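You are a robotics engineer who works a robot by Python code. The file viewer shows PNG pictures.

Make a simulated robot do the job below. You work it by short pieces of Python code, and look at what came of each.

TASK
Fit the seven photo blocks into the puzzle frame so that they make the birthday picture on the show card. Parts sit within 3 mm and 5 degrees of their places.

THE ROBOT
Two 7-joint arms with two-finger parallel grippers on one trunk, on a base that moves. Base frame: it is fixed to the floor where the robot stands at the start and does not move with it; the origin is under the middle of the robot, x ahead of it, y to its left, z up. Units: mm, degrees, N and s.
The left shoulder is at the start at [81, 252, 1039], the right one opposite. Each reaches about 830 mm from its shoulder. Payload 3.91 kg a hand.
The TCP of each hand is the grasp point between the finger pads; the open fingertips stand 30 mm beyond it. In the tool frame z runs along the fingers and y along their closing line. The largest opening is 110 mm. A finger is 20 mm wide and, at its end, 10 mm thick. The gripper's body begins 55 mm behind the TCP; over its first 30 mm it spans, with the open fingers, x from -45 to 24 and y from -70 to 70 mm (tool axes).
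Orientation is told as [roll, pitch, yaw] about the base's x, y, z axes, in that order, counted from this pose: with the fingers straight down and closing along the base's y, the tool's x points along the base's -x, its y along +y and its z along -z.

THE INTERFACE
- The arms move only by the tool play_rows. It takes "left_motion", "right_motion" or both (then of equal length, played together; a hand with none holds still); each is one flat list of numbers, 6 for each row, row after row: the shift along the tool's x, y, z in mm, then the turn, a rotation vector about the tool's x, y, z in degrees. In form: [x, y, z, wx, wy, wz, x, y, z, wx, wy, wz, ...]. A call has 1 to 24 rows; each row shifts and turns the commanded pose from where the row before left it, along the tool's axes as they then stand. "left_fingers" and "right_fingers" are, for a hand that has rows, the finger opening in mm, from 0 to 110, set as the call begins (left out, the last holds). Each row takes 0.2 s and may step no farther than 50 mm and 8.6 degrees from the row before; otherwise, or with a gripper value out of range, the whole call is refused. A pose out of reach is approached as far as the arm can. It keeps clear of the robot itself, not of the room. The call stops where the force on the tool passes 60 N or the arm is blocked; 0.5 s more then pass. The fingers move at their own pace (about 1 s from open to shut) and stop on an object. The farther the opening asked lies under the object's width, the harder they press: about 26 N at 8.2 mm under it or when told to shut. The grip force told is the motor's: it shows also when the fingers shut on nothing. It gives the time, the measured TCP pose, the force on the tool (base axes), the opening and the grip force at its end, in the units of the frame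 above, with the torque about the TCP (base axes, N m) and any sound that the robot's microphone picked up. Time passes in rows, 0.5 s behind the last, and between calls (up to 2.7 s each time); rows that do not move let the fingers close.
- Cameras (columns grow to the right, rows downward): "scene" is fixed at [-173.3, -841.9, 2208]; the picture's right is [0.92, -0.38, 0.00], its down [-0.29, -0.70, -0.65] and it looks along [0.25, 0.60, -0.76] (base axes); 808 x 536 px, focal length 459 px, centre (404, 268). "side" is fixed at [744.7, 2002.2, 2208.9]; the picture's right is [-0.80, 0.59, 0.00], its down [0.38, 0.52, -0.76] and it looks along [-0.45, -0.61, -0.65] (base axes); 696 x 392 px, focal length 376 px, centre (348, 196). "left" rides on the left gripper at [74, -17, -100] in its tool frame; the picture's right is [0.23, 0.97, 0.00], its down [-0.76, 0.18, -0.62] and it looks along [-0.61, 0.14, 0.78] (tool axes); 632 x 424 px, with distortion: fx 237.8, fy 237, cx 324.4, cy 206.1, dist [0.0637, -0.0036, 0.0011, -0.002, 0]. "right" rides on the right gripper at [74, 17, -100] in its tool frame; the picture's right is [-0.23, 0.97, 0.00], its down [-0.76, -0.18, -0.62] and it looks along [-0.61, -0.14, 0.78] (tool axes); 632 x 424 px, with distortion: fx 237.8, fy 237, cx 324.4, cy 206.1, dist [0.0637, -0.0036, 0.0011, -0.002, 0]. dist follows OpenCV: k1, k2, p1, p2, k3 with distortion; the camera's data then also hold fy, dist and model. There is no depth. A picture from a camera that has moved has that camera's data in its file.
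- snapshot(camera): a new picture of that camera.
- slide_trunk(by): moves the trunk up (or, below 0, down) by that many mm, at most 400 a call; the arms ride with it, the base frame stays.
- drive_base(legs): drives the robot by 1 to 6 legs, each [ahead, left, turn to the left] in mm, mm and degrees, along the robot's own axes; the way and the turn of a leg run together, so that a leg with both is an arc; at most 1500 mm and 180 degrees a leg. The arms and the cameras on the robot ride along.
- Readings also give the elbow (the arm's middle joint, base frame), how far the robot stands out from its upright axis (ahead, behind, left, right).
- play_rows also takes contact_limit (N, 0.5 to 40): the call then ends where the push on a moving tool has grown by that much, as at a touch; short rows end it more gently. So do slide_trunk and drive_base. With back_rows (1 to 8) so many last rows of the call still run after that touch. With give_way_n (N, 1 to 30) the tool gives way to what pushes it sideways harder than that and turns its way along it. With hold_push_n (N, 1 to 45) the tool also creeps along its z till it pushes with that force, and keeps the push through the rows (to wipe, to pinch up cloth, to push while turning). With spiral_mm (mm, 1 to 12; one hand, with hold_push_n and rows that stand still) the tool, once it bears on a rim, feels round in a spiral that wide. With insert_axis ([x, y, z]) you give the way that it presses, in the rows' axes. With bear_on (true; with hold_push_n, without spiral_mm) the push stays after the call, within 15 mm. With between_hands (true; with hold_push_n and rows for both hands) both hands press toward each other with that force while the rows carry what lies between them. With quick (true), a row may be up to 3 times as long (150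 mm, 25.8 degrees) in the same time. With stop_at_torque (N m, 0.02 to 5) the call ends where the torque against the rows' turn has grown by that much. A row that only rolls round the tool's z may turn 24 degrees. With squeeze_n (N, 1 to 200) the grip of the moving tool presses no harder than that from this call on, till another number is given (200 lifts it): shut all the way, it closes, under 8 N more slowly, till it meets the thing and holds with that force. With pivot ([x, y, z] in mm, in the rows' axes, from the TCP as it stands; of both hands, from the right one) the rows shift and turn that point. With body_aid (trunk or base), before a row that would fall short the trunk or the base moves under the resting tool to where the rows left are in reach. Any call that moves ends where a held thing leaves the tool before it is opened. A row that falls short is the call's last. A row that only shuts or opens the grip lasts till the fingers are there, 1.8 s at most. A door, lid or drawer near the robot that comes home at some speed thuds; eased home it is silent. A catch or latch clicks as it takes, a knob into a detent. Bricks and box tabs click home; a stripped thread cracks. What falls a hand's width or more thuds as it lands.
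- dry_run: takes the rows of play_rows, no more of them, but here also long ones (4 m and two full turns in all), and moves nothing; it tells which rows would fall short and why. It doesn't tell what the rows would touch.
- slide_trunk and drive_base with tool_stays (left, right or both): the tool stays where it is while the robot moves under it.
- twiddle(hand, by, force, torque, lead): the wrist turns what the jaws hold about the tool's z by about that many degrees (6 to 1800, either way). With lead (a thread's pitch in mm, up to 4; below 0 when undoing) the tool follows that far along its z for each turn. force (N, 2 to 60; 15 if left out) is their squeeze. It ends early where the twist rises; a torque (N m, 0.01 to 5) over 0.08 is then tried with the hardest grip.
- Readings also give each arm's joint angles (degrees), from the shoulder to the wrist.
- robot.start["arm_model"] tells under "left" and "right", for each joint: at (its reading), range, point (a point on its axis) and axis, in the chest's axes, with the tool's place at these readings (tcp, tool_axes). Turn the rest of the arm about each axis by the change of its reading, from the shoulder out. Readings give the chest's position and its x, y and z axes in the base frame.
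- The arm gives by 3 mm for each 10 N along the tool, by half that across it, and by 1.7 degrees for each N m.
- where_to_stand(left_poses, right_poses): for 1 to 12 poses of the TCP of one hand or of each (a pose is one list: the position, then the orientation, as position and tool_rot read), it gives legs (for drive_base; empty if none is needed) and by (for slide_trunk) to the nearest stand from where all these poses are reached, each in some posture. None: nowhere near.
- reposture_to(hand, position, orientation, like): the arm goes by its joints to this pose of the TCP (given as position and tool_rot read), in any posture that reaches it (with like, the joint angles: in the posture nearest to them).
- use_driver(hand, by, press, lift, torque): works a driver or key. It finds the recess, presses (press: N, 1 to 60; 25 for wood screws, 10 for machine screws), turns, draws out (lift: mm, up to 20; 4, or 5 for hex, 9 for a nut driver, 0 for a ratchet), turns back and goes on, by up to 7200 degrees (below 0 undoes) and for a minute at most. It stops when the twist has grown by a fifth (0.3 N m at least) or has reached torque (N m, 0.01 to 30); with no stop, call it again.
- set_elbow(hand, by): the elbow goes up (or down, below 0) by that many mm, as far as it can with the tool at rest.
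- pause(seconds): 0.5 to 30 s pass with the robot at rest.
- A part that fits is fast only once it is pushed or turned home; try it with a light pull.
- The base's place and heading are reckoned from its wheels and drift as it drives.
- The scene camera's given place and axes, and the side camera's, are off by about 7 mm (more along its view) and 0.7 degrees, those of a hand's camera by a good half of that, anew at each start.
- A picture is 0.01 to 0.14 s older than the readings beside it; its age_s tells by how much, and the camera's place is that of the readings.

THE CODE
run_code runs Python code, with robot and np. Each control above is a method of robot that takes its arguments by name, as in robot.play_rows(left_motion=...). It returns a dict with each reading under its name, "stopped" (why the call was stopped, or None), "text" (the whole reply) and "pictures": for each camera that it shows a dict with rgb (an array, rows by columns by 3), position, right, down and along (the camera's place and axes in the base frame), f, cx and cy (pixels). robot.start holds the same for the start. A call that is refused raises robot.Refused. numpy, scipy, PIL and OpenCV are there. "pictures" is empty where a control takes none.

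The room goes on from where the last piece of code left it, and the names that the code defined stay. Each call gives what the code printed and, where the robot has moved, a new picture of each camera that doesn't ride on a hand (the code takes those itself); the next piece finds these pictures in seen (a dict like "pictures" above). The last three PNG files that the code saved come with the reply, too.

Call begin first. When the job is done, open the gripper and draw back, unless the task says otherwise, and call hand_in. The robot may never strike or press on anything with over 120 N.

Request:
begin()

```text
The code runs in /workdir/runs/start0.
clock: 0.0
left_position: [451.7, 189.3, 1141.2]
left_tool_rot: [0.0, -0.2, 0.2]
left_wrist_force: [0.3, -0.4, -0.7]
left_moment: [-0.02, 0.0, 0.04]
left_width: 110.2
left_grasp_force: 0.1
left_joint angles: [153.8, 36.9, -78.9, 95.0, -60.8, 115.2, -112.7]
left_elbow: [322.7, 427.9, 1188.9]
right_position: [384.9, -196.5, 1076.1]
right_tool_rot: [0.0, 0.0, -0.1]
right_wrist_force: [0.7, 0.7, -0.3]
right_moment: [0.0, 0.0, 0.0]
right_width: 110.1
right_grasp_force: 0.0
right_joint angles: [139.9, 43.9, -64.9, 117.5, -60.3, 115.2, -97.0]
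right_elbow: [325.7, -461.5, 1123.7]
trunk travel left (down, up): [-300.0, 214.0]
robot x, y, heading: [-0.6, -0.2, 0.0]
stands out: [501.0, 316.0, 501.0, 537.0]
chest position: [63.9, 0.8, 1049.5]
chest axes: [[0.8328, 0.0, -0.5536], [0.0, 1.0, 0.0], [0.5536, 0.0, 0.8328]]
at 0 s; pictures: scene, side
```

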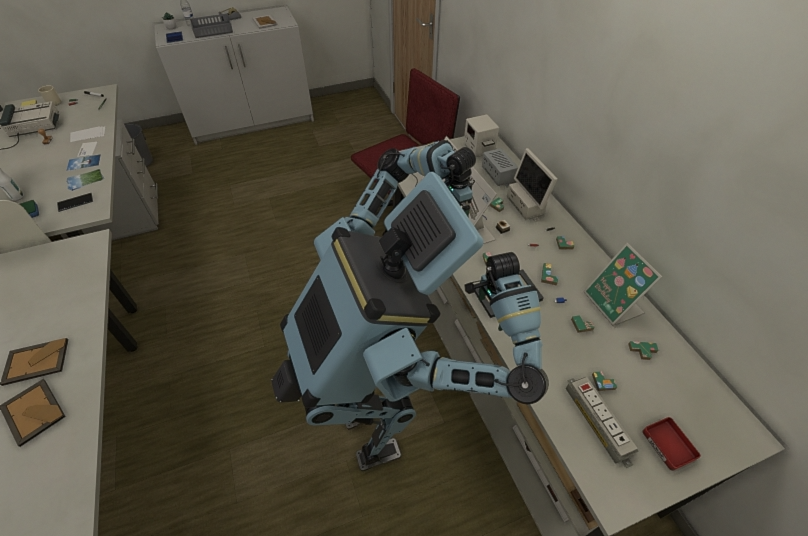

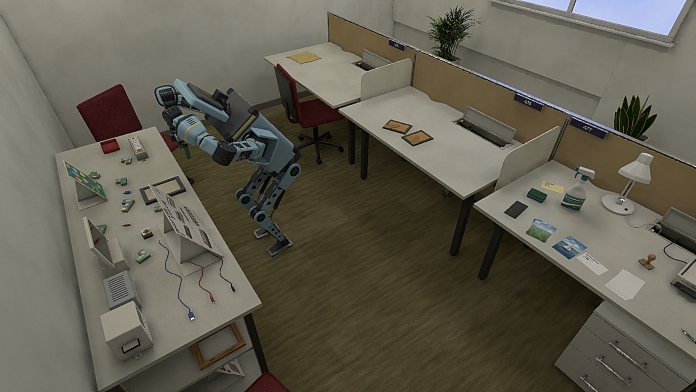

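```python
from PIL import Image
import cv2, os
print(robot.start.keys())
print(robot.start['arm_model'])
def save(img,name,s=1):
    im=Image.fromarray(np.asarray(img).astype(np.uint8))
    if s!=1: im=im.resize((int(im.width*s),int(im.height*s)),Image.LANCZOS)
    im.save(name)
l=robot.snapshot(camera='left'); r=robot.snapshot(camera='right')
print(l['text']); 
L=l['pictures']['left'];R=r['pictures']['right']
print({k:v for k,v in L.items() if k!='rgb'})
save(L['rgb'],'l.png',2);save(R['rgb'],'r.png',2)
sc=robot.start['pictures']['scene']['rgb']
save(sc[130:480,420:720],'sc.png',3.5)
```

```text
dict_keys(['stopped', 'text', 'clock', 'left_position', 'left_tool_rot', 'left_wrist_force', 'left_moment', 'left_width', 'left_grasp_force', 'left_joint angles', 'left_elbow', 'right_position', 'right_tool_rot', 'right_wrist_force', 'right_moment', 'right_width', 'right_grasp_force', 'right_joint angles', 'right_elbow', 'trunk travel left (down, up)', 'robot x, y, heading', 'stands out', 'chest position', 'chest axes', 'pictures', 'arm_model'])
{'left': {'at': [153.84, 36.94, -78.9, 95.05, -60.82, 115.16, -112.74], 'range': [[-66.0, 170.0], [-23.0, 147.0], [-147.0, 147.0], [2.0, 144.0], [-164.0, 164.0], [-115.0, 115.0], [-172.0, 172.0]], 'point': [[20.0, 182.0, 0.0], [20.0, 252.0, 0.0], [55.2, 312.0, 71.6], [139.9, 428.5, 257.2], [156.1, 362.4, 334.2], [167.8, 188.1, 448.8], [198.3, 188.1, 403.0]], 'axis': [[0.0, -1.0, 0.0], [-0.8976, 0.0, 0.4408], [-0.3523, -0.601, -0.7174], [0.9318, -0.1539, -0.3287], [-0.0559, 0.8341, -0.5488], [0.7674, 0.3875, 0.5108], [-0.5544, 0.0007, 0.8323]], 'slides': [False, False, False, False, False, False, False], 'tcp': [273.1, 188.0, 290.7], 'tool_axes': [[-0.8323, -0.001, -0.5544], [-0.0005, 1.0, -0.0012], [0.5544, -0.0007, -0.8323]]}, 'right':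 {'at': [139.86, 43.94, -64.85, 117.49, -60.33, 115.16, -96.98], 'range': [[-66.0, 170.0], [-23.0, 147.0], [-147.0, 147.0], [2.0, 144.0], [-164.0, 164.0], [-115.0, 115.0], [-172.0, 172.0]], 'point': [[20.0, -182.0, 0.0], [20.0, -252.0, 0.0], [66.3, -321.3, 55.0], [176.9, -463.4, 205.8], [176.3, -384.5, 271.7], [146.4, -196.8, 358.4], [176.8, -196.8, 312.6]], 'axis': [[0.0, -1.0, 0.0], [0.7644, 0.0, -0.6447], [0.4642, -0.694, 0.5504], [-0.8821, -0.306, 0.3582], [-0.1431, 0.8985, 0.415], [-0.8266, 0.1221, -0.5494], [0.5536, -0.0004, -0.8328]], 'slides': [False, False, False, False, False, False, False], 'tcp': [251.6, -196.9, 200.1], 'tool_axes': [[-0.8328, 0.0005, -0.5536], [0.0006, 1.0, 0.0], [0.5536, -0.0004, -0.8328]]}}
taken
{'position': array([ 378.3,  171. , 1241.5]), 'right': array([-2.286e-01,  9.735e-01, -3.000e-04]), 'down': array([0.7613, 0.1789, 0.6232]), 'along': array([ 0.6068,  0.1423, -0.7821]), 'f': 237.8, 'cx': 324.4, 'cy': 206.1, 'fy': 237.0, 'dist': array([ 0.0637, -0.0036,  0.0011, -0.002 ,  0.    ]), 'model': 'radial', 'age_s': 0.049}
at 0 s; pictures: l.png, r.png, sc.png
```

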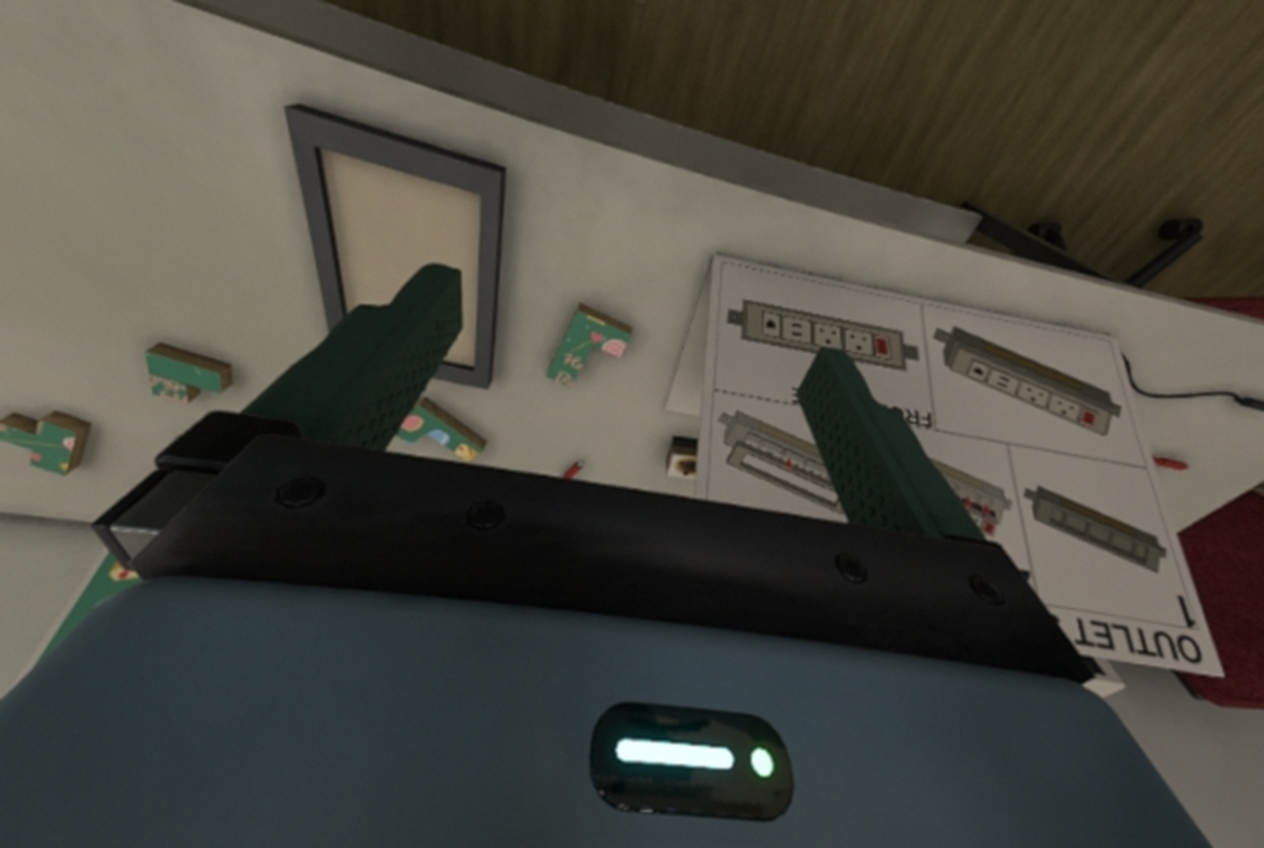

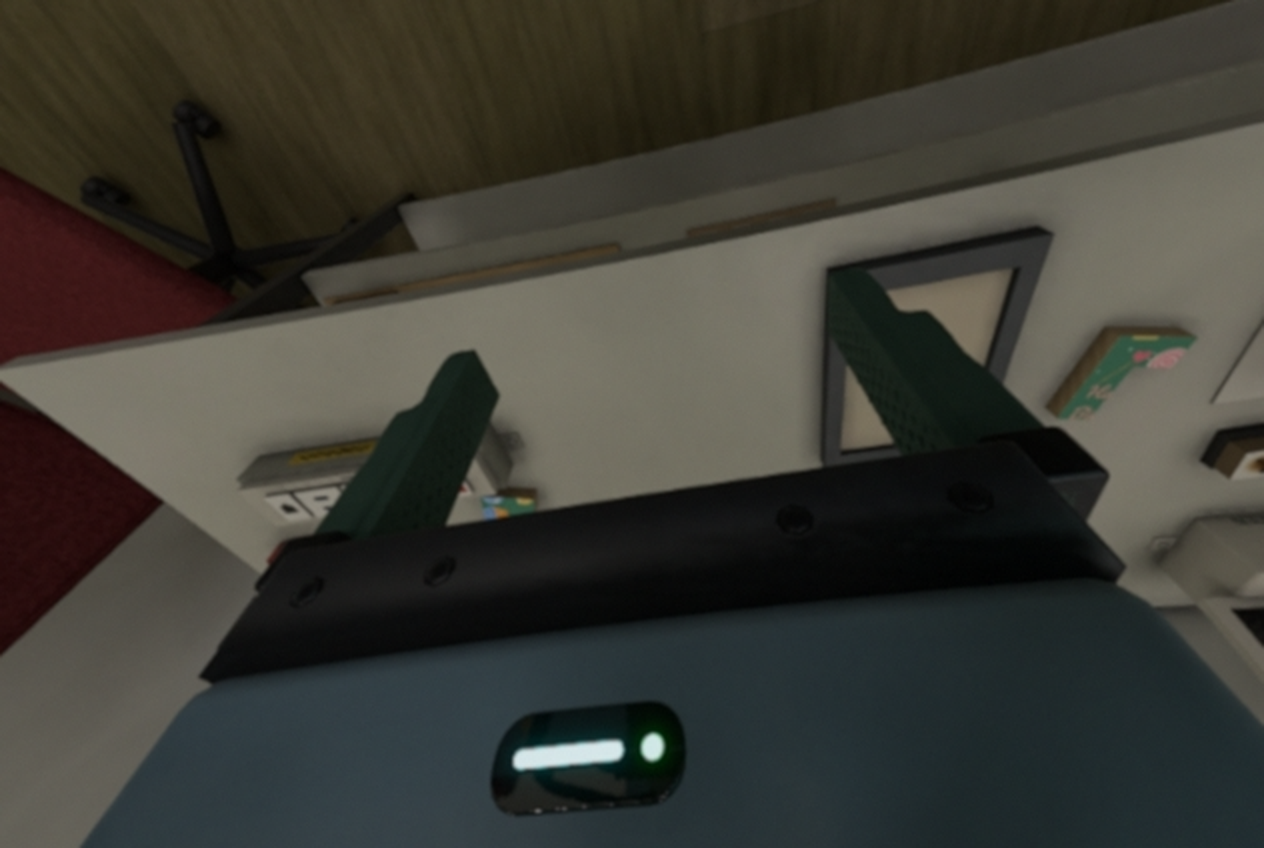

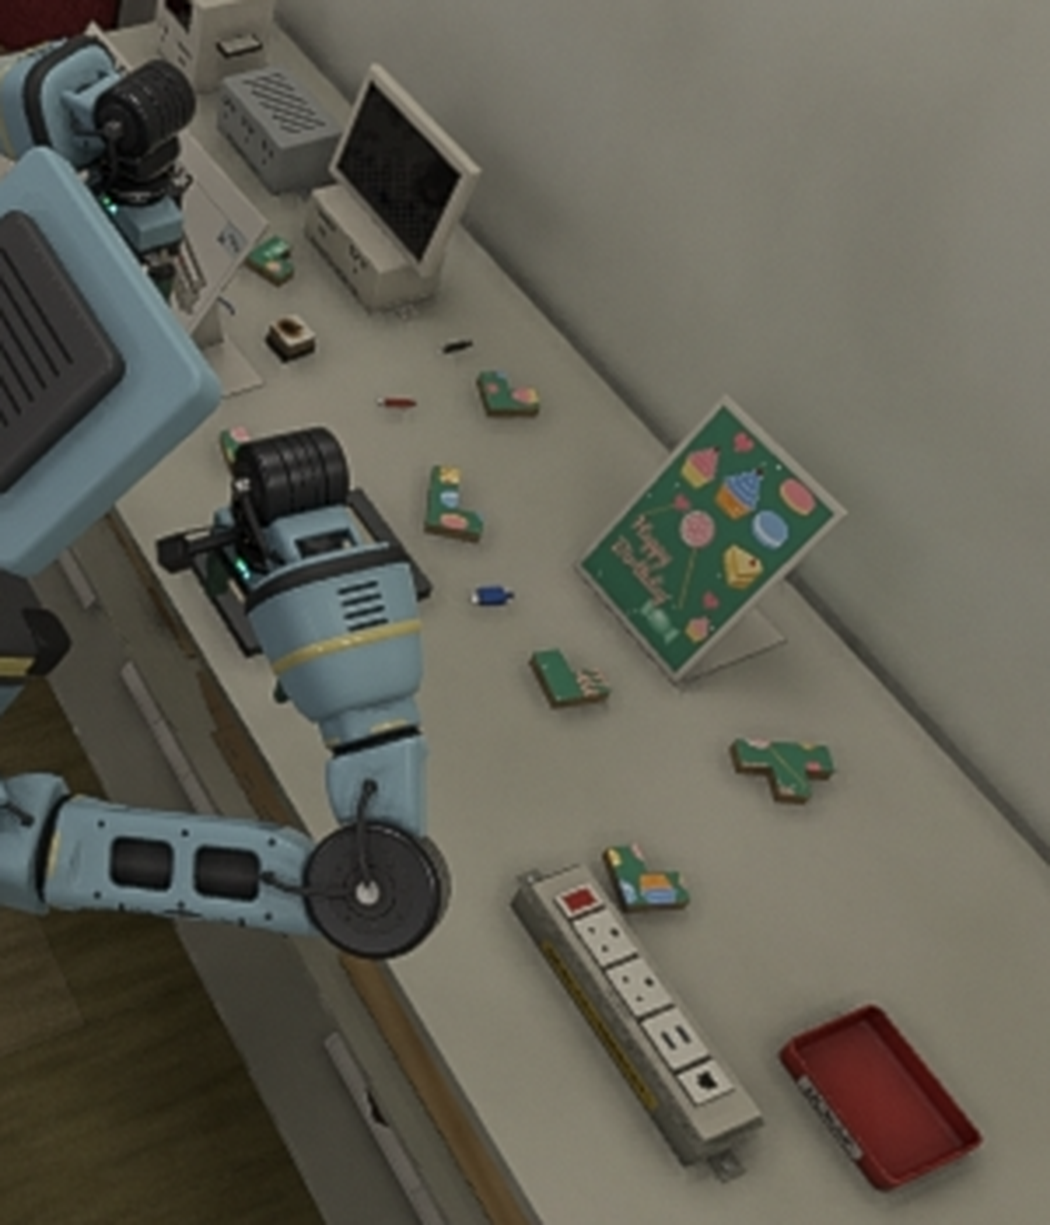

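```python
from scipy.spatial.transform import Rotation as Rot
R0=np.diag([-1.,1,-1])
def rpy2R(r): return Rot.from_euler('xyz',r,degrees=True).as_matrix()@R0
def R2rpy(R): return Rot.from_matrix(R@R0.T).as_euler('xyz',degrees=True)
def K(c): return np.array([[c['f'],0,c['cx']],[0,c.get('fy',c['f']),c['cy']],[0,0,1.]])
def D(c): return np.array(c.get('dist',np.zeros(5)),float)
def CR(c):
    M=np.array([c['right'],c['down'],c['along']],float).T
    u,s,vt=np.linalg.svd(M); return u@vt
def rays(c,uv):
    uv=np.array(uv,float).reshape(-1,1,2)
    n=cv2.undistortPointsIter(uv,K(c),D(c),None,None,(cv2.TERM_CRITERIA_COUNT|cv2.TERM_CRITERIA_EPS,50,1e-9)).reshape(-1,2)
    d=np.c_[n,np.ones(len(n))]@CR(c).T
    return d/np.linalg.norm(d,axis=1)[:,None]
def onz(c,uv,z):
    d=rays(c,uv);p=np.array(c['position'],float)
    return p+d*((z-p[2])/d[:,2])[:,None]
def proj(c,P):
    P=np.array(P,float).reshape(-1,3)
    q=(P-np.array(c['position']))@CR(c)
    x=q[:,0]/q[:,2];y=q[:,1]/q[:,2];k1,k2,p1,p2,k3=D(c)
    r2=x*x+y*y;f=1+k1*r2+k2*r2**2+k3*r2**3
    xd=x*f+2*p1*x*y+p2*(r2+2*x*x);yd=y*f+p1*(r2+2*y*y)+2*p2*x*y
    k=K(c)
    o=np.c_[k[0,0]*xd+k[0,2],k[1,1]*yd+k[1,2]]
    o[(q[:,2]<=1)|(r2>6)]=-1e4
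    return o
def tri(obs):
    A=np.zeros((3,3));b=np.zeros(3)
    for c,uv in obs:
        d=rays(c,[uv])[0];M=np.eye(3)-np.outer(d,d);A+=M;b+=M@np.array(c['position'])
    P=np.linalg.solve(A,b)
    return P,[np.round(proj(c,P)[0]-uv,1) for c,uv in obs]
h=lambda u,v,s=2:((u+.5)/s-.5,(v+.5)/s-.5)
print(tri([(L,h(505,168)),(R,h(1052,232))]))
print(tri([(L,h(287,107)),(R,h(826,270))]))
print(tri([(L,h(632,337)),(R,h(1195,337))]))
S=robot.start['pictures']['scene'];SD=robot.start['pictures']['side']
save(SD['rgb'][110:300,40:240],'sd.png',5)
def ortho(c,z,x0,x1,y0,y1,s=1.0):
    # picture: up = +x, left = +y
    xs=x1-(np.arange(int((x1-x0)*s))+.5)/s; ys=y1-(np.arange(int((y1-y0)*s))+.5)/s
    X,Y=np.meshgrid(xs,ys,indexing='ij')
    uv=proj(c,np.c_[X.ravel(),Y.ravel(),np.full(X.size,z)]).reshape(*X.shape,2).astype(np.float32)
    return cv2.remap(np.asarray(c['rgb']),uv[...,0],uv[...,1],cv2.INTER_CUBIC)
```

```text
(array([493.4643814 ,  77.89258248, 812.89449284]), [array([-0.4,  1.3]), array([ 0.5, -1.6])])
(array([490.06413801, -77.14585461, 807.8855578 ]), [array([ 0.3, -1.5]), array([-0.2,  1.4])])
(array([617.83513852, 209.29591567, 812.505856  ]), [array([ 0.1, -0.3]), array([-0.1,  0.4])])
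at 0 s; pictures: sd.png
```

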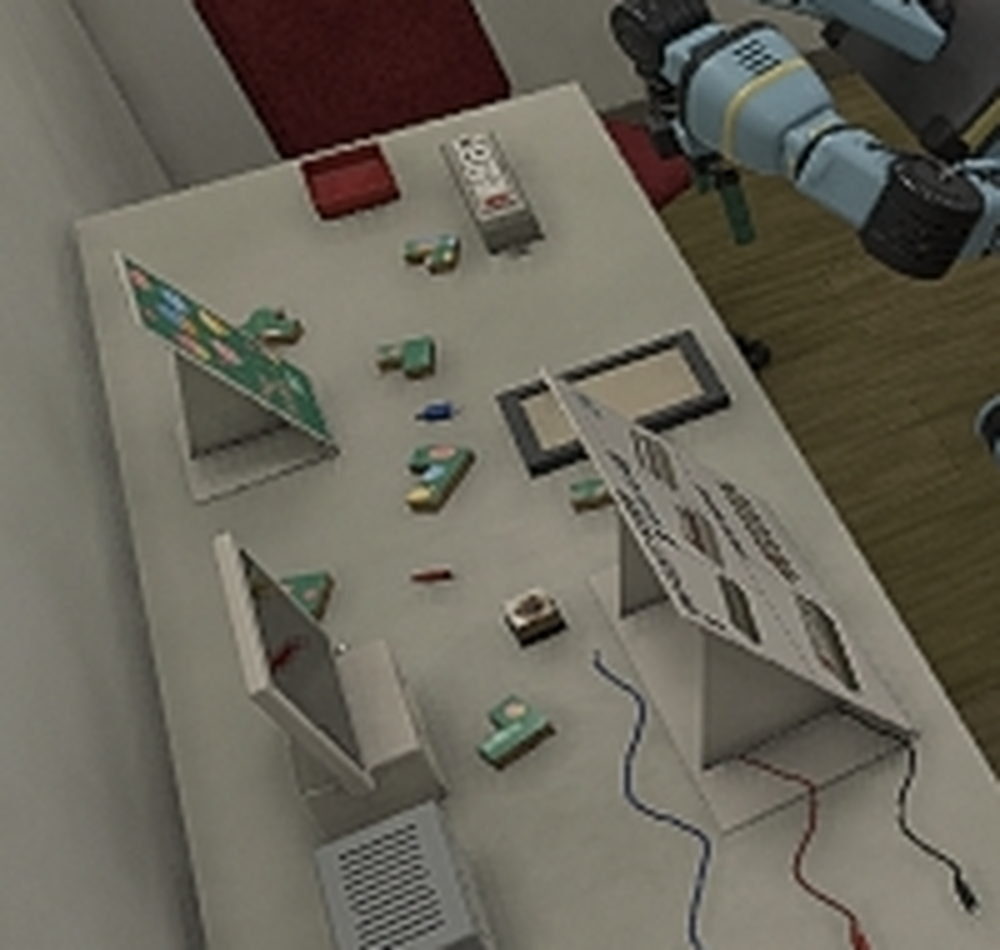

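```python
def grid(img,x0,x1,y0,y1,s,step=100):
    img=img.copy()
    for x in range(int(np.ceil(x0/step)*step),int(x1),step):
        r=int((x1-x)*s); cv2.line(img,(0,r),(img.shape[1],r),(255,255,0),1); cv2.putText(img,str(x),(2,r-2),0,0.45,(255,0,0),1)
    for y in range(int(np.ceil(y0/step)*step),int(y1),step):
        c=int((y1-y)*s); cv2.line(img,(c,0),(c,img.shape[0]),(255,255,0),1); cv2.putText(img,str(y),(c+2,12),0,0.45,(255,0,0),1)
    return img
b=(350,1250,-800,800)
save(grid(ortho(S,810,*b,1),*b,1),'o1.png');save(grid(ortho(SD,810,*b,1),*b,1),'o2.png');save(grid(ortho(L,810,*b,1),*b,1),'o3.png')
```

```text
at 0 s; pictures: o1.png, o2.png, o3.png
```

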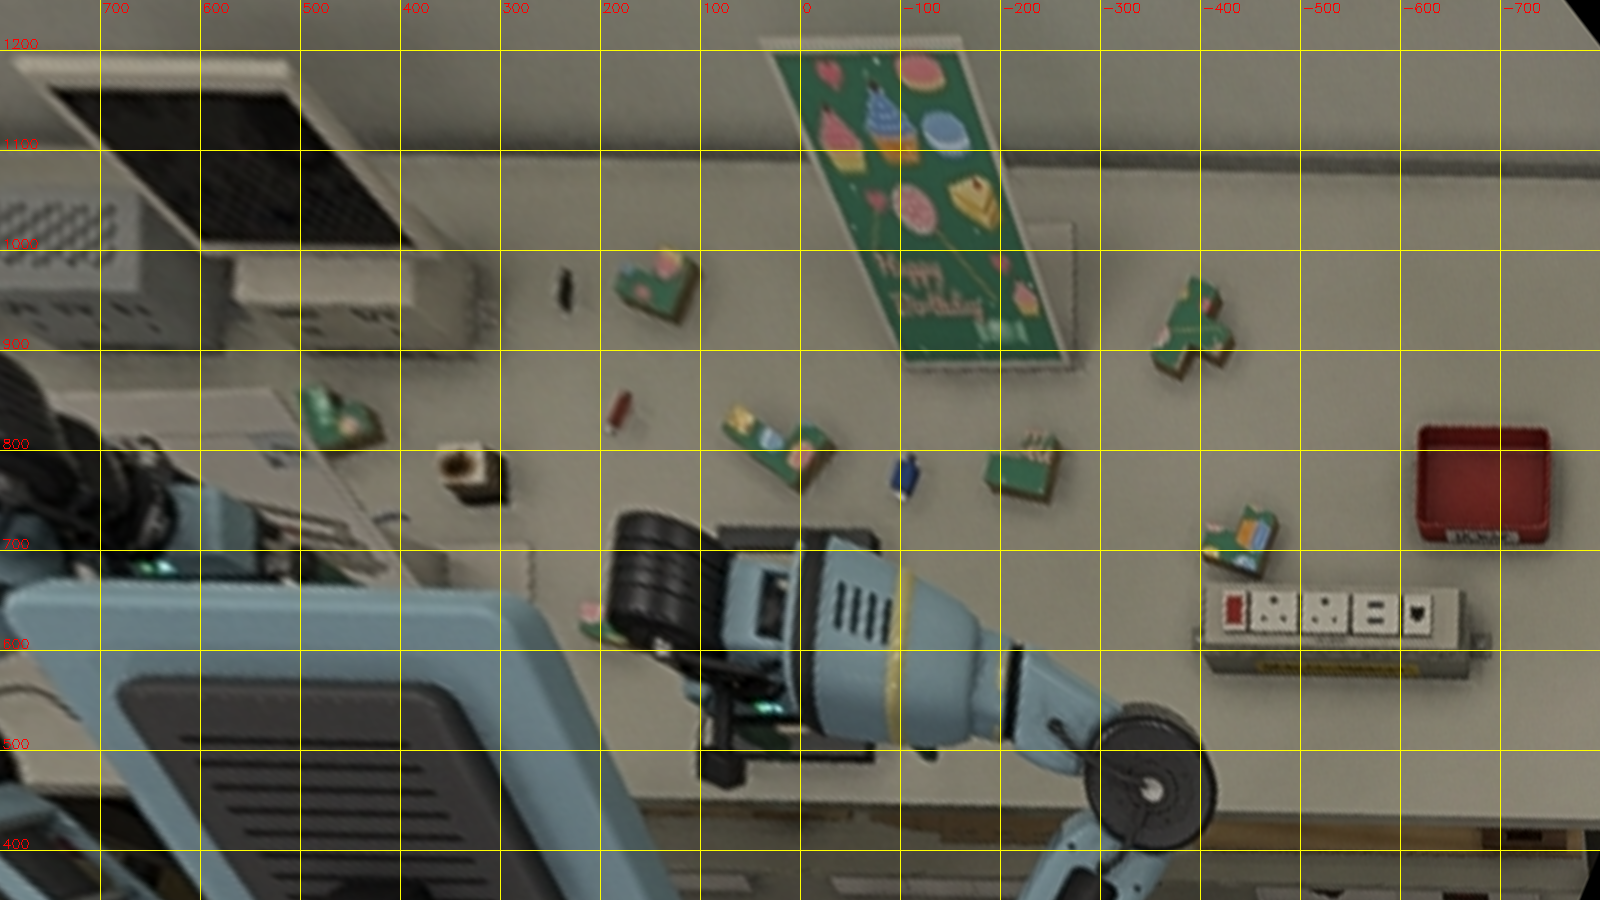

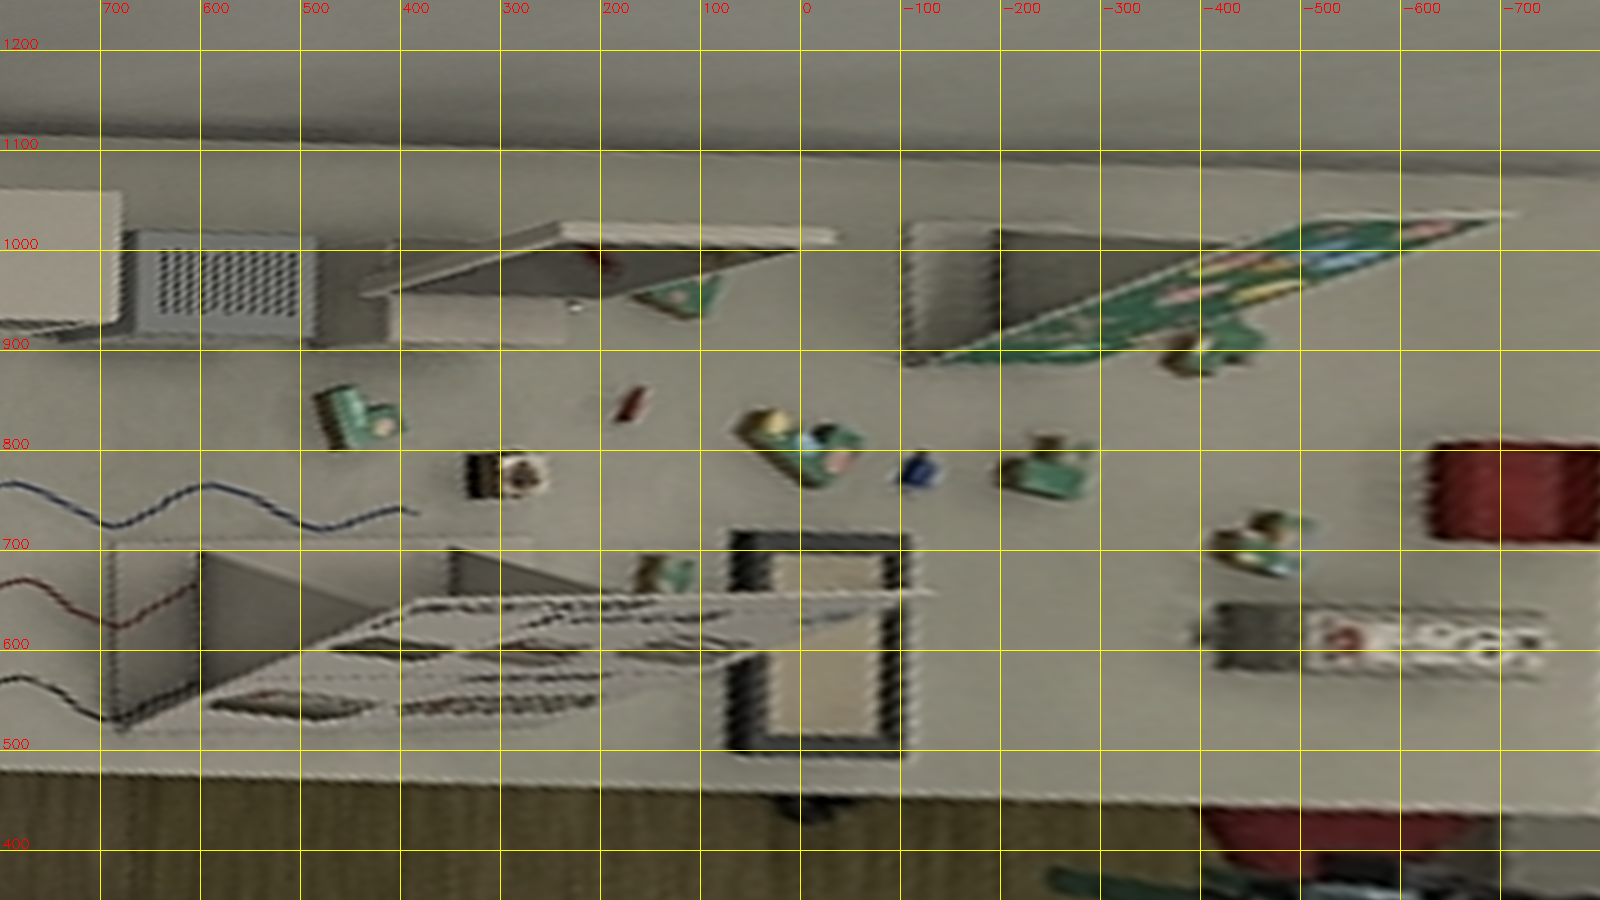

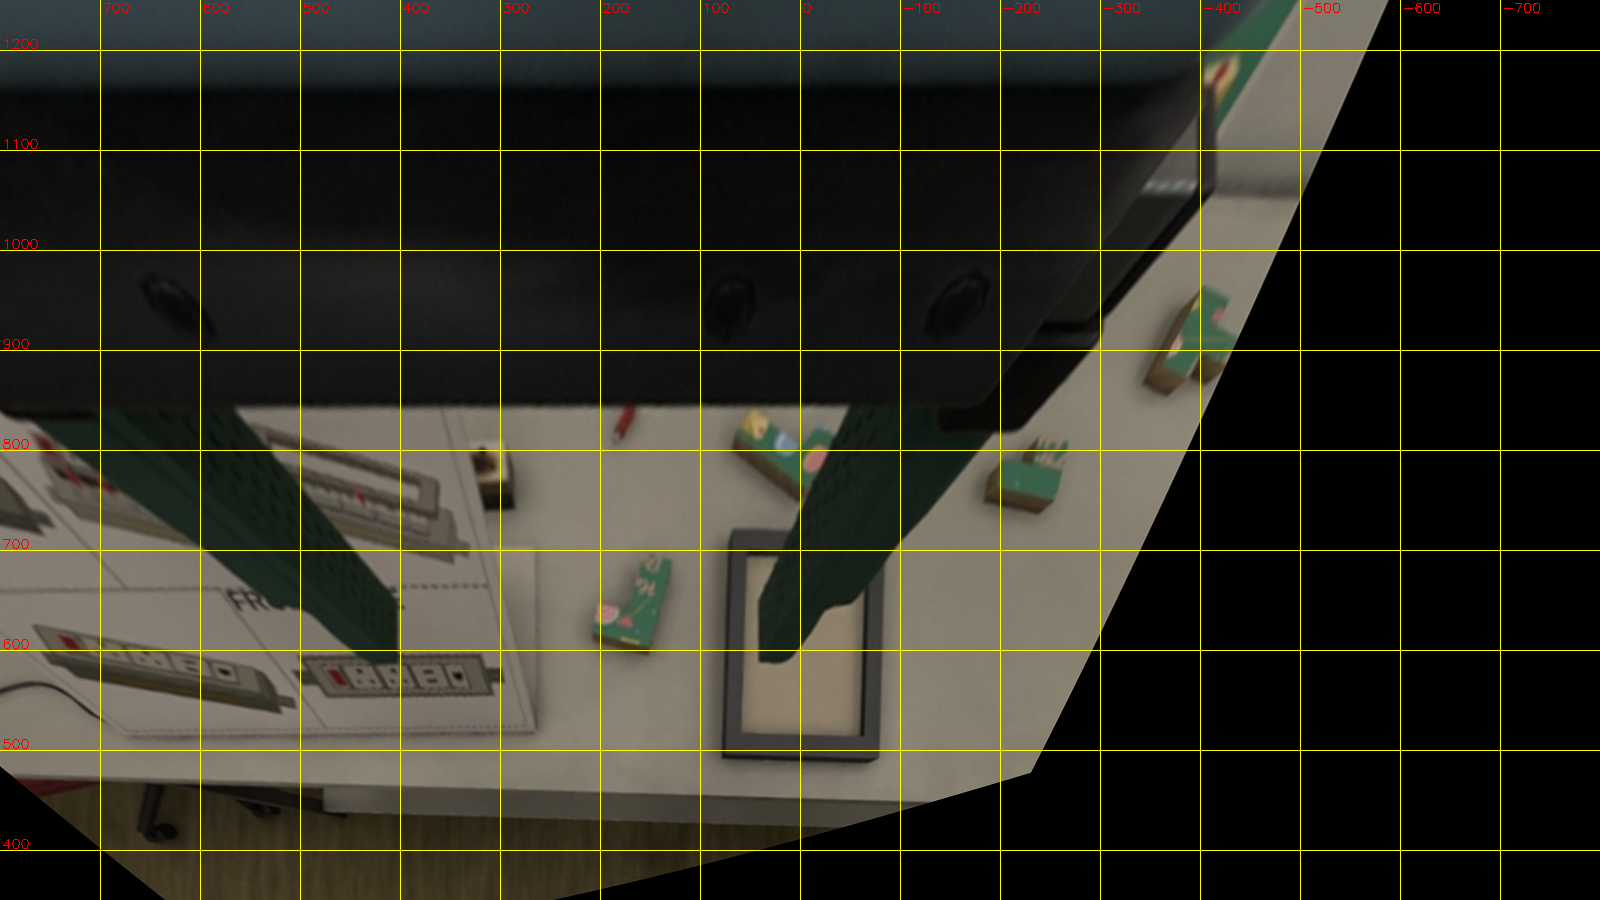

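```python
sdp=lambda u,v:((u+.5)/5-.5+40,(v+.5)/5-.5+110)
scp=lambda u,v:((u+.5)/3.5-.5+420,(v+.5)/3.5-.5+130)
print('outlet top right',tri([(SD,sdp(545,370)),(S,scp(268,220))]))
print('outlet top left',tri([(SD,sdp(690,615)),(L,h(1222,675))]))
print('monitor top right',tri([(SD,sdp(222,535)),(S,scp(478,168))]))
print('monitor top left',tri([(SD,sdp(255,692)),(S,scp(374,66))]))
print('card top right',tri([(SD,sdp(116,252)),(S,scp(846,512))]))
print('card top left',tri([(SD,sdp(136,322)),(S,scp(726,396))]))
print('card bot left',tri([(SD,sdp(338,452)),(S,scp(577,568))]))
for hand,p in [('left',[830,460,840,0,0,0]),('left',[965,145,840,0,0,0]),('right',[920,-390,840,0,0,0]),('right',[710,-440,840,0,0,0]),('right',[780,-225,840,0,0,0]),('right',[800,20,840,0,0,0]),('right',[600,0,840,0,0,0])]:
    r=robot.where_to_stand(**{hand+'_poses':[p]}); print(hand,p,r['text'])
```

```text
outlet top right (array([ 670.60474058,  275.35961364, 1072.84504999]), [array([0.3, 0. ]), array([ 0.3, -0.1])])
outlet top left (array([ 662.64274905,  678.44833334, 1062.20422037]), [array([-0.1, -0. ]), array([ 0.3, -0.2])])
monitor top right (array([ 968.06244423,  298.27515457, 1037.23270386]), [array([0.3, 0. ]), array([ 0.2, -0.1])])
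monitor top left (array([ 974.95173069,  523.06193876, 1032.40127906]), [array([1.2, 0.1]), array([ 0.9, -0.5])])
card top right (array([ 987.84358625, -270.71772463, 1037.35466634]), [array([0.1, 0. ]), array([ 0.2, -0.1])])
card top left (array([ 985.40205015, -106.52368589, 1040.02098381]), [array([0.5, 0.1]), array([ 0.7, -0.3])])
card bot left (array([ 883.4222346 , -108.96093371,  809.28014277]), [array([0.2, 0. ]), array([ 0.2, -0.1])])
left [830, 460, 840, 0, 0, 0] legs: [[150.0, 150.0, 0.0], [0.0, 0.0, -30.0]]
by: 0.0
left [965, 145, 840, 0, 0, 0] legs: [[225.0, 300.0, 0.0], [0.0, 0.0, -60.0]]
by: -100.0
right [920, -390, 840, 0, 0, 0] legs: [[150.0, -300.0, 0.0], [0.0, 0.0, 60.0]]
by: 0.0
right [710, -440, 840, 0, 0, 0] legs: [[150.0, 0.0, 0.0]]
by: 0.0
right [780, -225, 840, 0, 0, 0] legs: [[150.0, 0.0, 0.0], [0.0, 0.0, 15.0]]
by: 0.0
right [800, 20, 840, 0, 0, 0] legs: [[150.0, 150.0, 0.0], [0.0, 0.0, 15.0]]
by: 0.0
right [600, 0, 840, 0, 0, 0] legs: [[75.0, 0.0, 0.0]]
by: 0.0
at 0 s; pictures: scene, side
```

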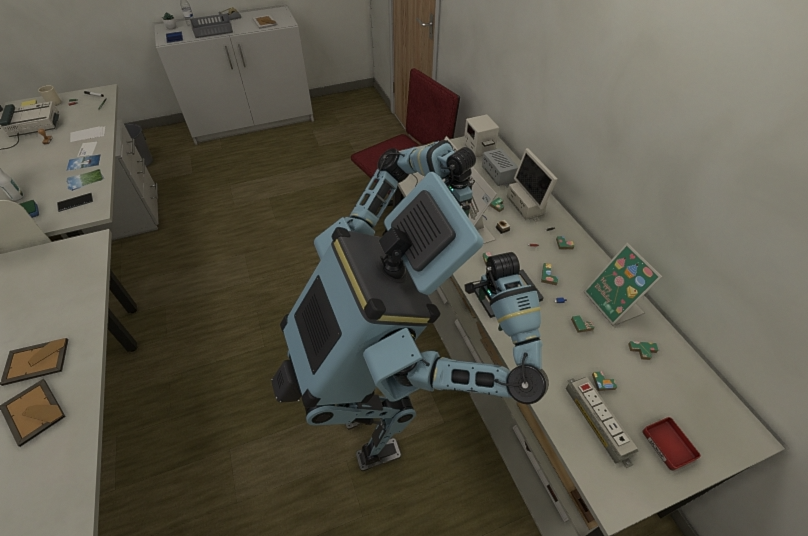

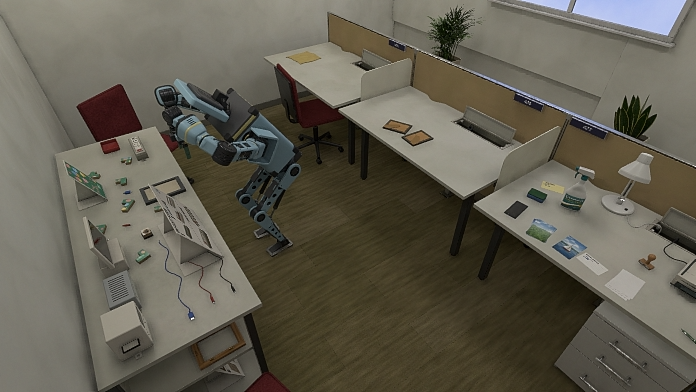

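```python
ST={'r':robot.start}
def upd(r):
    if 'left_position' in r: ST['r']=r
    return r
def pose(hand,r=None):
    r=r or ST['r']; return np.array(r[hand+'_position'],float),rpy2R(r[hand+'_tool_rot'])
def mkrows(p0,Ra,p1,Rb,step=30,astep=6,n=None):
    rv=Rot.from_matrix(Ra.T@Rb).as_rotvec()
    if n is None: n=int(max(1,np.ceil(np.linalg.norm(p1-p0)/step),np.ceil(np.degrees(np.linalg.norm(rv))/astep)))
    rows=[];Rc=Ra.copy();dR=Rot.from_rotvec(rv/n).as_matrix()
    for i in range(n):
        rows.append(list(Rc.T@((p1-p0)/n))+list(np.degrees(rv/n)));Rc=Rc@dR
    return rows
def flat(rows): return [float(x) for r in rows for x in r]
def brief(r,hand=None):
    s='t=%.1f stop=%s base=%s chest=%s'%(r['clock'],r['stopped'],r['robot x, y, heading'],r['chest position'])
    for hd in ([hand] if hand else ['left','right']):
        s+='\n %s p=%s rot=%s F=%s w=%s g=%s elbow=%s q=%s'%(hd,r[hd+'_position'],r[hd+'_tool_rot'],r[hd+'_wrist_force'],r[hd+'_width'],r[hd+'_grasp_force'],r[hd+'_elbow'],r[hd+'_joint angles'])
    print(s)
def dry(hand,p,rpy,**k):
    p0,Ra=pose(hand); rows=mkrows(p0,Ra,np.array(p,float),rpy2R(rpy),**k)
    return robot.dry_run(**{hand+'_motion':flat(rows)})
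r=dry('right',[600,-50,960],[0,0,0]);print(r)
r=robot.snapshot(camera='right');print(r.keys())
```

```text
{'stopped': None, 'text': 'every row is in reach', 'every row is in reach': '', 'pictures': {}}
dict_keys(['stopped', 'text', 'taken', 'pictures'])
at 0 s; pictures: scene, side
```

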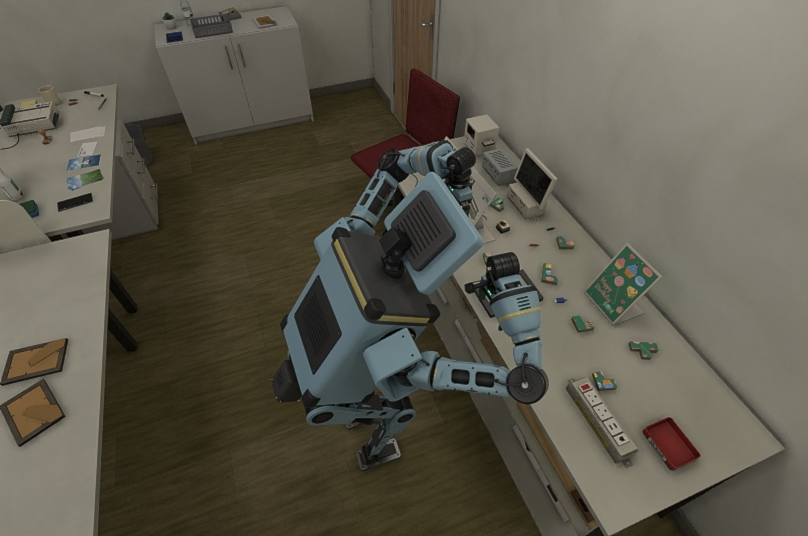

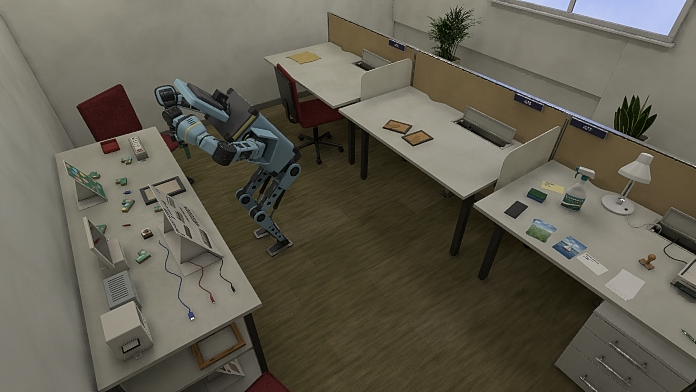

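```python
def go(hand,p=None,rpy=None,R=None,fingers=None,step=30,astep=6,check=True,verbose=True,**kw):
    p0,Ra=pose(hand)
    p1=p0 if p is None else np.array(p,float)
    Rb=R if R is not None else (Ra if rpy is None else rpy2R(rpy))
    rows=mkrows(p0,Ra,p1,Rb,step,astep)
    if check:
        d=robot.dry_run(**{hand+'_motion':flat(rows if len(rows)<=24 else mkrows(p0,Ra,p1,Rb,n=24))})
        if 'every row is in reach' not in d['text']:
            print('DRY:',d['text']); raise RuntimeError('not in reach')
    for i in range(0,len(rows),24):
        a={hand+'_motion':flat(rows[i:i+24])}
        if fingers is not None: a[hand+'_fingers']=fingers
        r=upd(robot.play_rows(**a,**kw))
        if r['stopped']: print('STOPPED',r['stopped']); break
    if verbose: brief(r,hand)
    return r
SH=[]
def snap(hand,name=None,s=2):
    c=robot.snapshot(camera=hand)['pictures'][hand]
    c=dict(c);c['hand']=hand;c['tcp'],c['R']=pose(hand);c['base']=ST['r']['robot x, y, heading'];c['width']=ST['r'][hand+'_width'];c['id']=len(SH)
    SH.append(c)
    if name: save(c['rgb'],name,s)
    return c
r=go('right',[575,-15,960],[0,0,0]);print(r['text']);print(r['pictures'].keys())
c=snap('right','a.png')
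print(c['position'],c['tcp'],c['R'].T@(c['position']-c['tcp']))
```

```text
t=2.6 stop=None base=[-0.6, -0.2, 0.0] chest=[63.1, 0.8, 1051.5]
 right p=[572.6, -16.0, 962.0] rot=[0.0, 0.1, -0.1] F=[-0.4, -0.3, 0.7] w=110.1 g=0.0 elbow=[407.7, -270.2, 1107.2] q=[135.1, 8.5, -88.1, 70.1, -80.3, 97.3, -117.6]
clock: 2.6
left_position: [451.5, 188.9, 1141.3]
left_tool_rot: [0.0, -0.2, 0.1]
left_wrist_force: [-0.7, 0.2, -0.6]
left_moment: [0.03, -0.01, 0.0]
left_width: 110.2
left_grasp_force: 0.0
left_joint angles: [153.6, 37.0, -79.0, 95.3, -60.9, 115.0, -112.7]
left_elbow: [324.0, 429.3, 1190.6]
right_position: [572.6, -16.0, 962.0]
right_tool_rot: [0.0, 0.1, -0.1]
right_wrist_force: [-0.4, -0.3, 0.7]
right_moment: [-0.02, -0.05, 0.02]
right_width: 110.1
right_grasp_force: 0.0
right_joint angles: [135.1, 8.5, -88.1, 70.1, -80.3, 97.3, -117.6]
right_elbow: [407.7, -270.2, 1107.2]
right joints allow a turn about the tool's z of: [310.0, -50.0]
trunk travel left (down, up): [-300.0, 214.0]
robot x, y, heading: [-0.6, -0.2, 0.0]
stands out: [624.0, 315.0, 501.0, 338.0]
chest position: [63.1, 0.8, 1051.5]
chest axes: [[0.8338, 0.0001, -0.5521], [0.0001, 1.0, 0.0002], [0.5521, -0.0002, 0.8338]]
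dict_keys([])
[5.0020e+02 6.0000e-01 1.0628e+03] [572.6 -16.  962. ] [  72.60468096   16.47361294 -100.67343433]
at 3 s; pictures: scene, side, a.png
```

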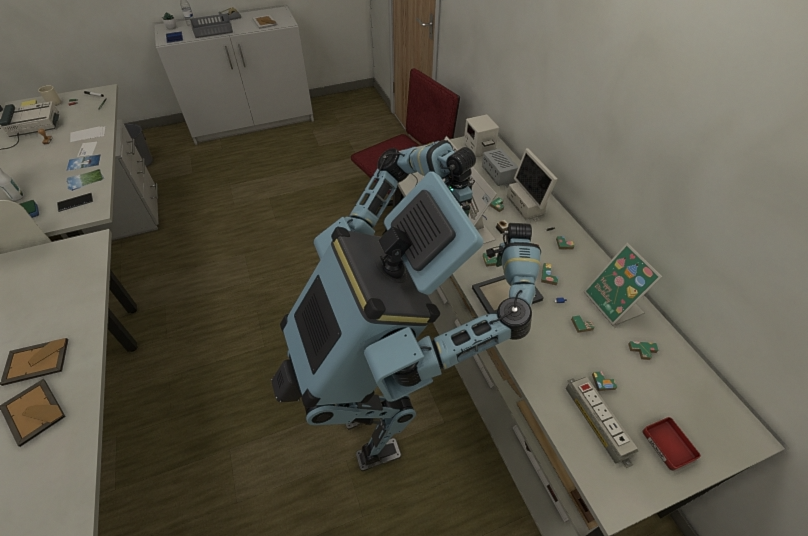

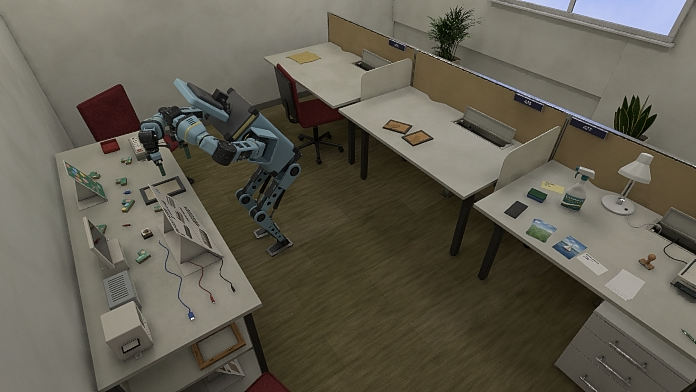

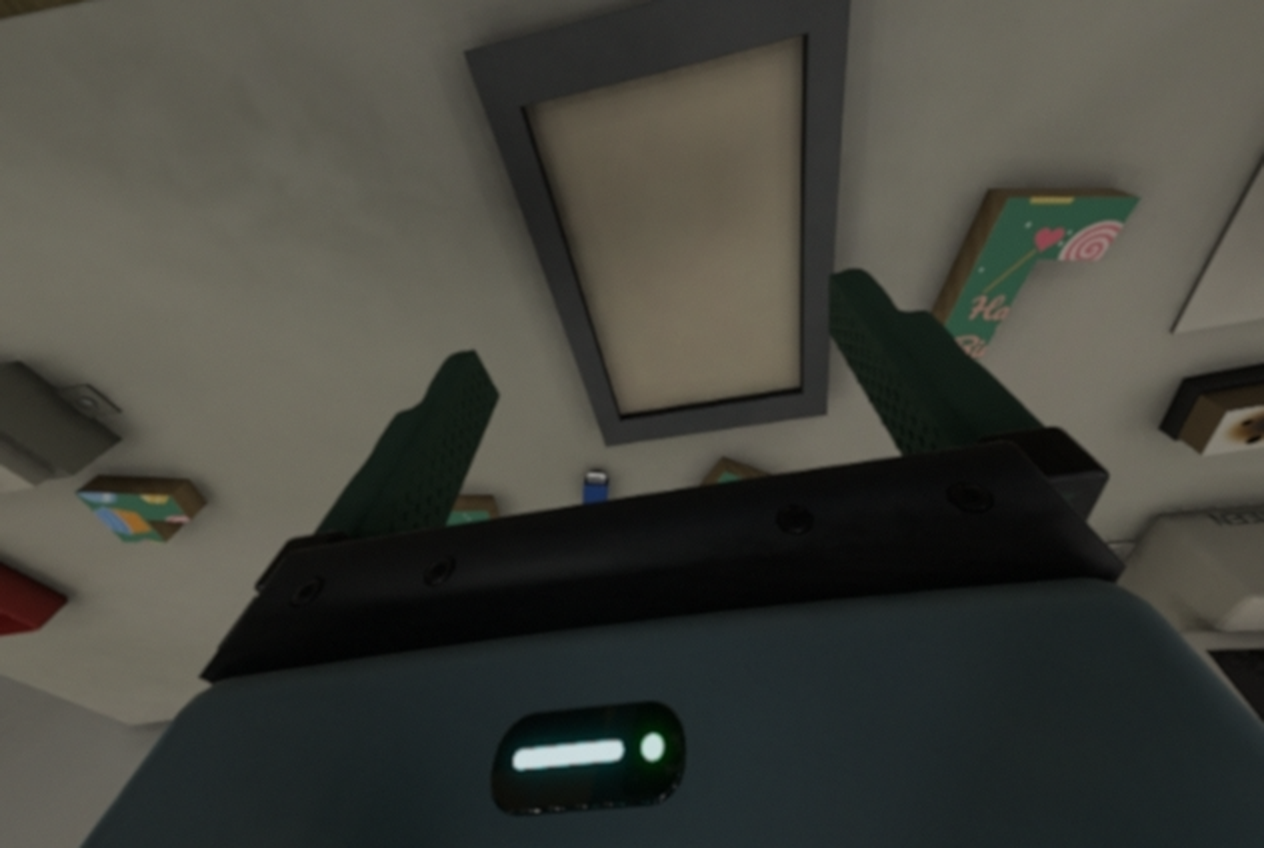

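```python
def rest(t=0.5):
    return upd(robot.pause(seconds=t))
for i in range(3):
    r=rest();print(r['clock'],r['right_position'],r['right_tool_rot'],r['chest position'])
    c=snap('right');print(c['position'],np.round(c['R'].T@(c['position']-c['tcp']),2),np.round(c['R'].T@CR(c),4).T.ravel(),c['age_s'])
save(ortho(c,810,470,740,-120,240,3),'b.png')
```

```text
3.2 [572.6, -15.9, 962.2] [0.0, 0.0, -0.1] [63.2, 1.0, 1051.5]
[5.001e+02 8.000e-01 1.063e+03] [  72.53   16.57 -100.8 ] [-0.2264  0.974  -0.0015 -0.7605 -0.1777 -0.6245 -0.6085 -0.1402  0.781 ] 0.027
3.7 [572.5, -15.9, 962.3] [0.0, 0.0, -0.1] [63.2, 1.0, 1051.5]
[5.000e+02 7.000e-01 1.063e+03] [  72.53   16.47 -100.7 ] [-0.2263  0.9741 -0.0013 -0.7606 -0.1776 -0.6244 -0.6085 -0.1403  0.7811] 0.037
4.2 [572.5, -15.9, 962.2] [0.0, 0.0, -0.1] [63.2, 1.0, 1051.5]
[5.000e+02 7.000e-01 1.063e+03] [  72.53   16.47 -100.8 ] [-0.2264  0.974  -0.0013 -0.7607 -0.1776 -0.6244 -0.6084 -0.1404  0.7811] 0.047
at 4 s; pictures: scene, side, b.png
```

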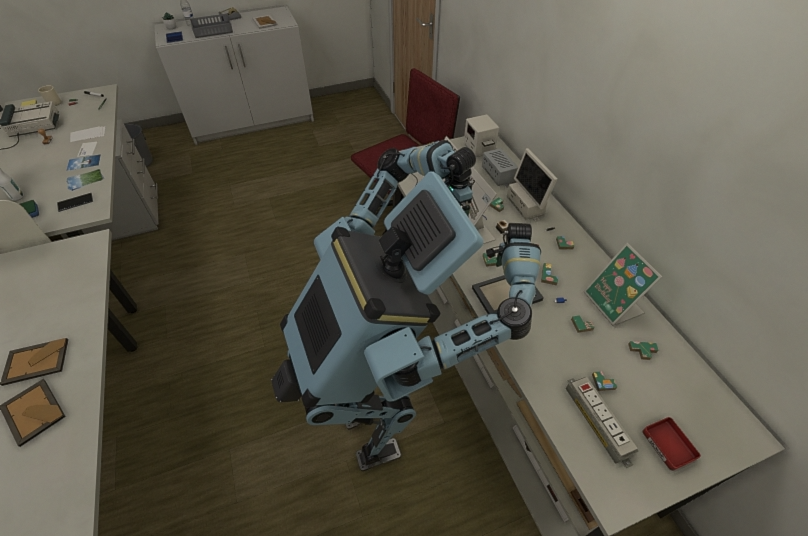

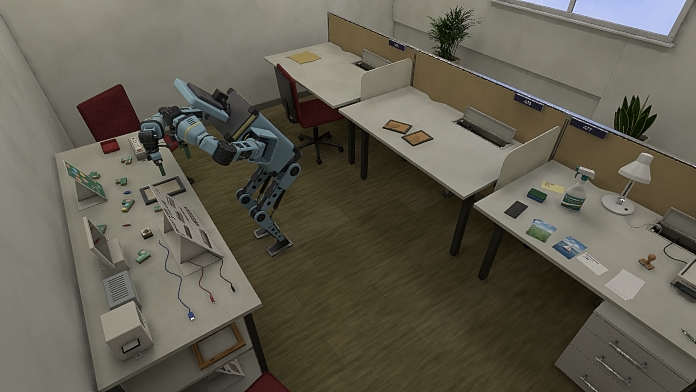

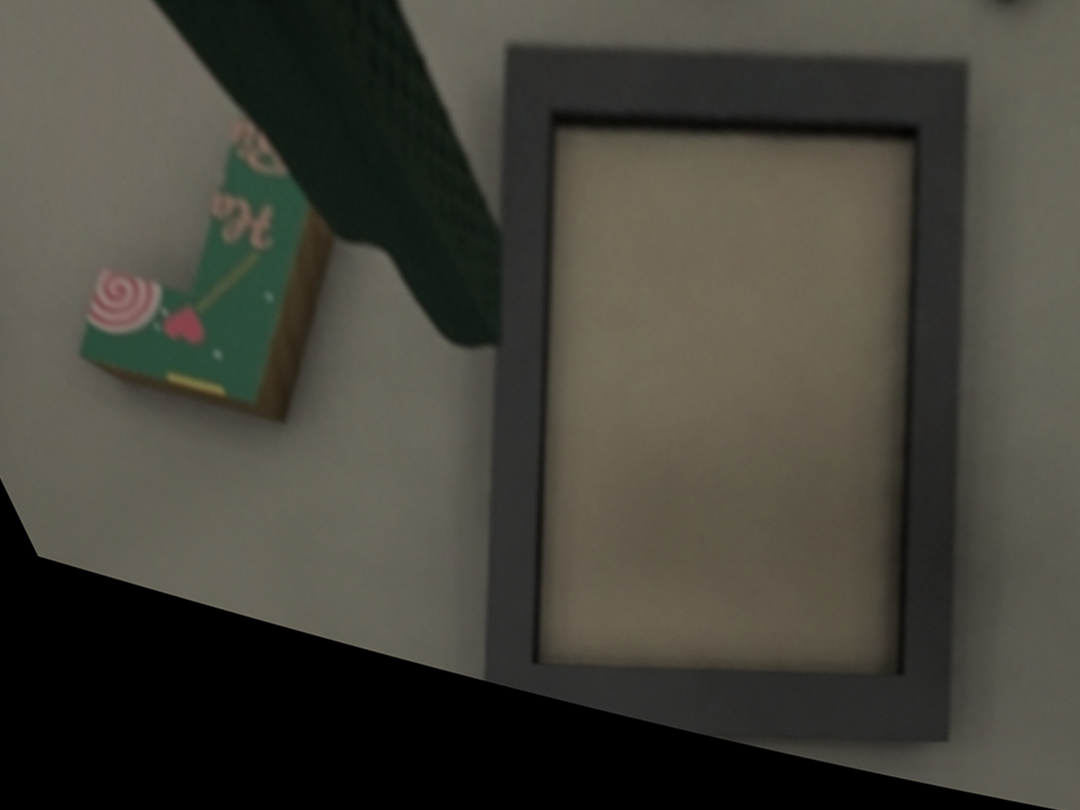

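```python
r=upd(robot.drive_base(legs=[[150,0,0]]));brief(r);print(r['stands out'])
r=go('right',[740,-200,990],[0,-40,0]);rest()
c=snap('right','a.png')
```

```text
t=5.9 stop=None base=[149.8, -1.6, 0.1] chest=[215.6, 0.7, 1051.0]
 left p=[602.3, 189.6, 1140.9] rot=[0.0, -0.1, 0.2] F=[-0.6, 0.0, -0.1] w=110.2 g=0.0 elbow=[468.2, 429.5, 1186.8] q=[153.6, 37.0, -79.0, 95.3, -60.9, 115.0, -112.7]
 right p=[724.8, -14.4, 962.6] rot=[0.0, 0.0, -0.1] F=[0.2, 0.1, -0.4] w=110.1 g=0.0 elbow=[559.1, -272.5, 1111.8] q=[135.1, 8.6, -88.1, 70.3, -80.4, 97.2, -117.5]
[624.0, 315.0, 501.0, 338.0]
t=7.8 stop=None base=[150.2, -1.7, 0.1] chest=[215.5, 0.7, 1051.4]
 right p=[739.2, -201.0, 990.3] rot=[0.0, -39.9, 0.2] F=[-0.6, 0.2, 0.3] w=110.1 g=0.0 elbow=[474.4, -471.3, 1104.3] q=[138.9, 46.6, -92.0, 113.8, -113.8, 78.9, -110.3]
at 8 s; pictures: scene, side, a.png
```

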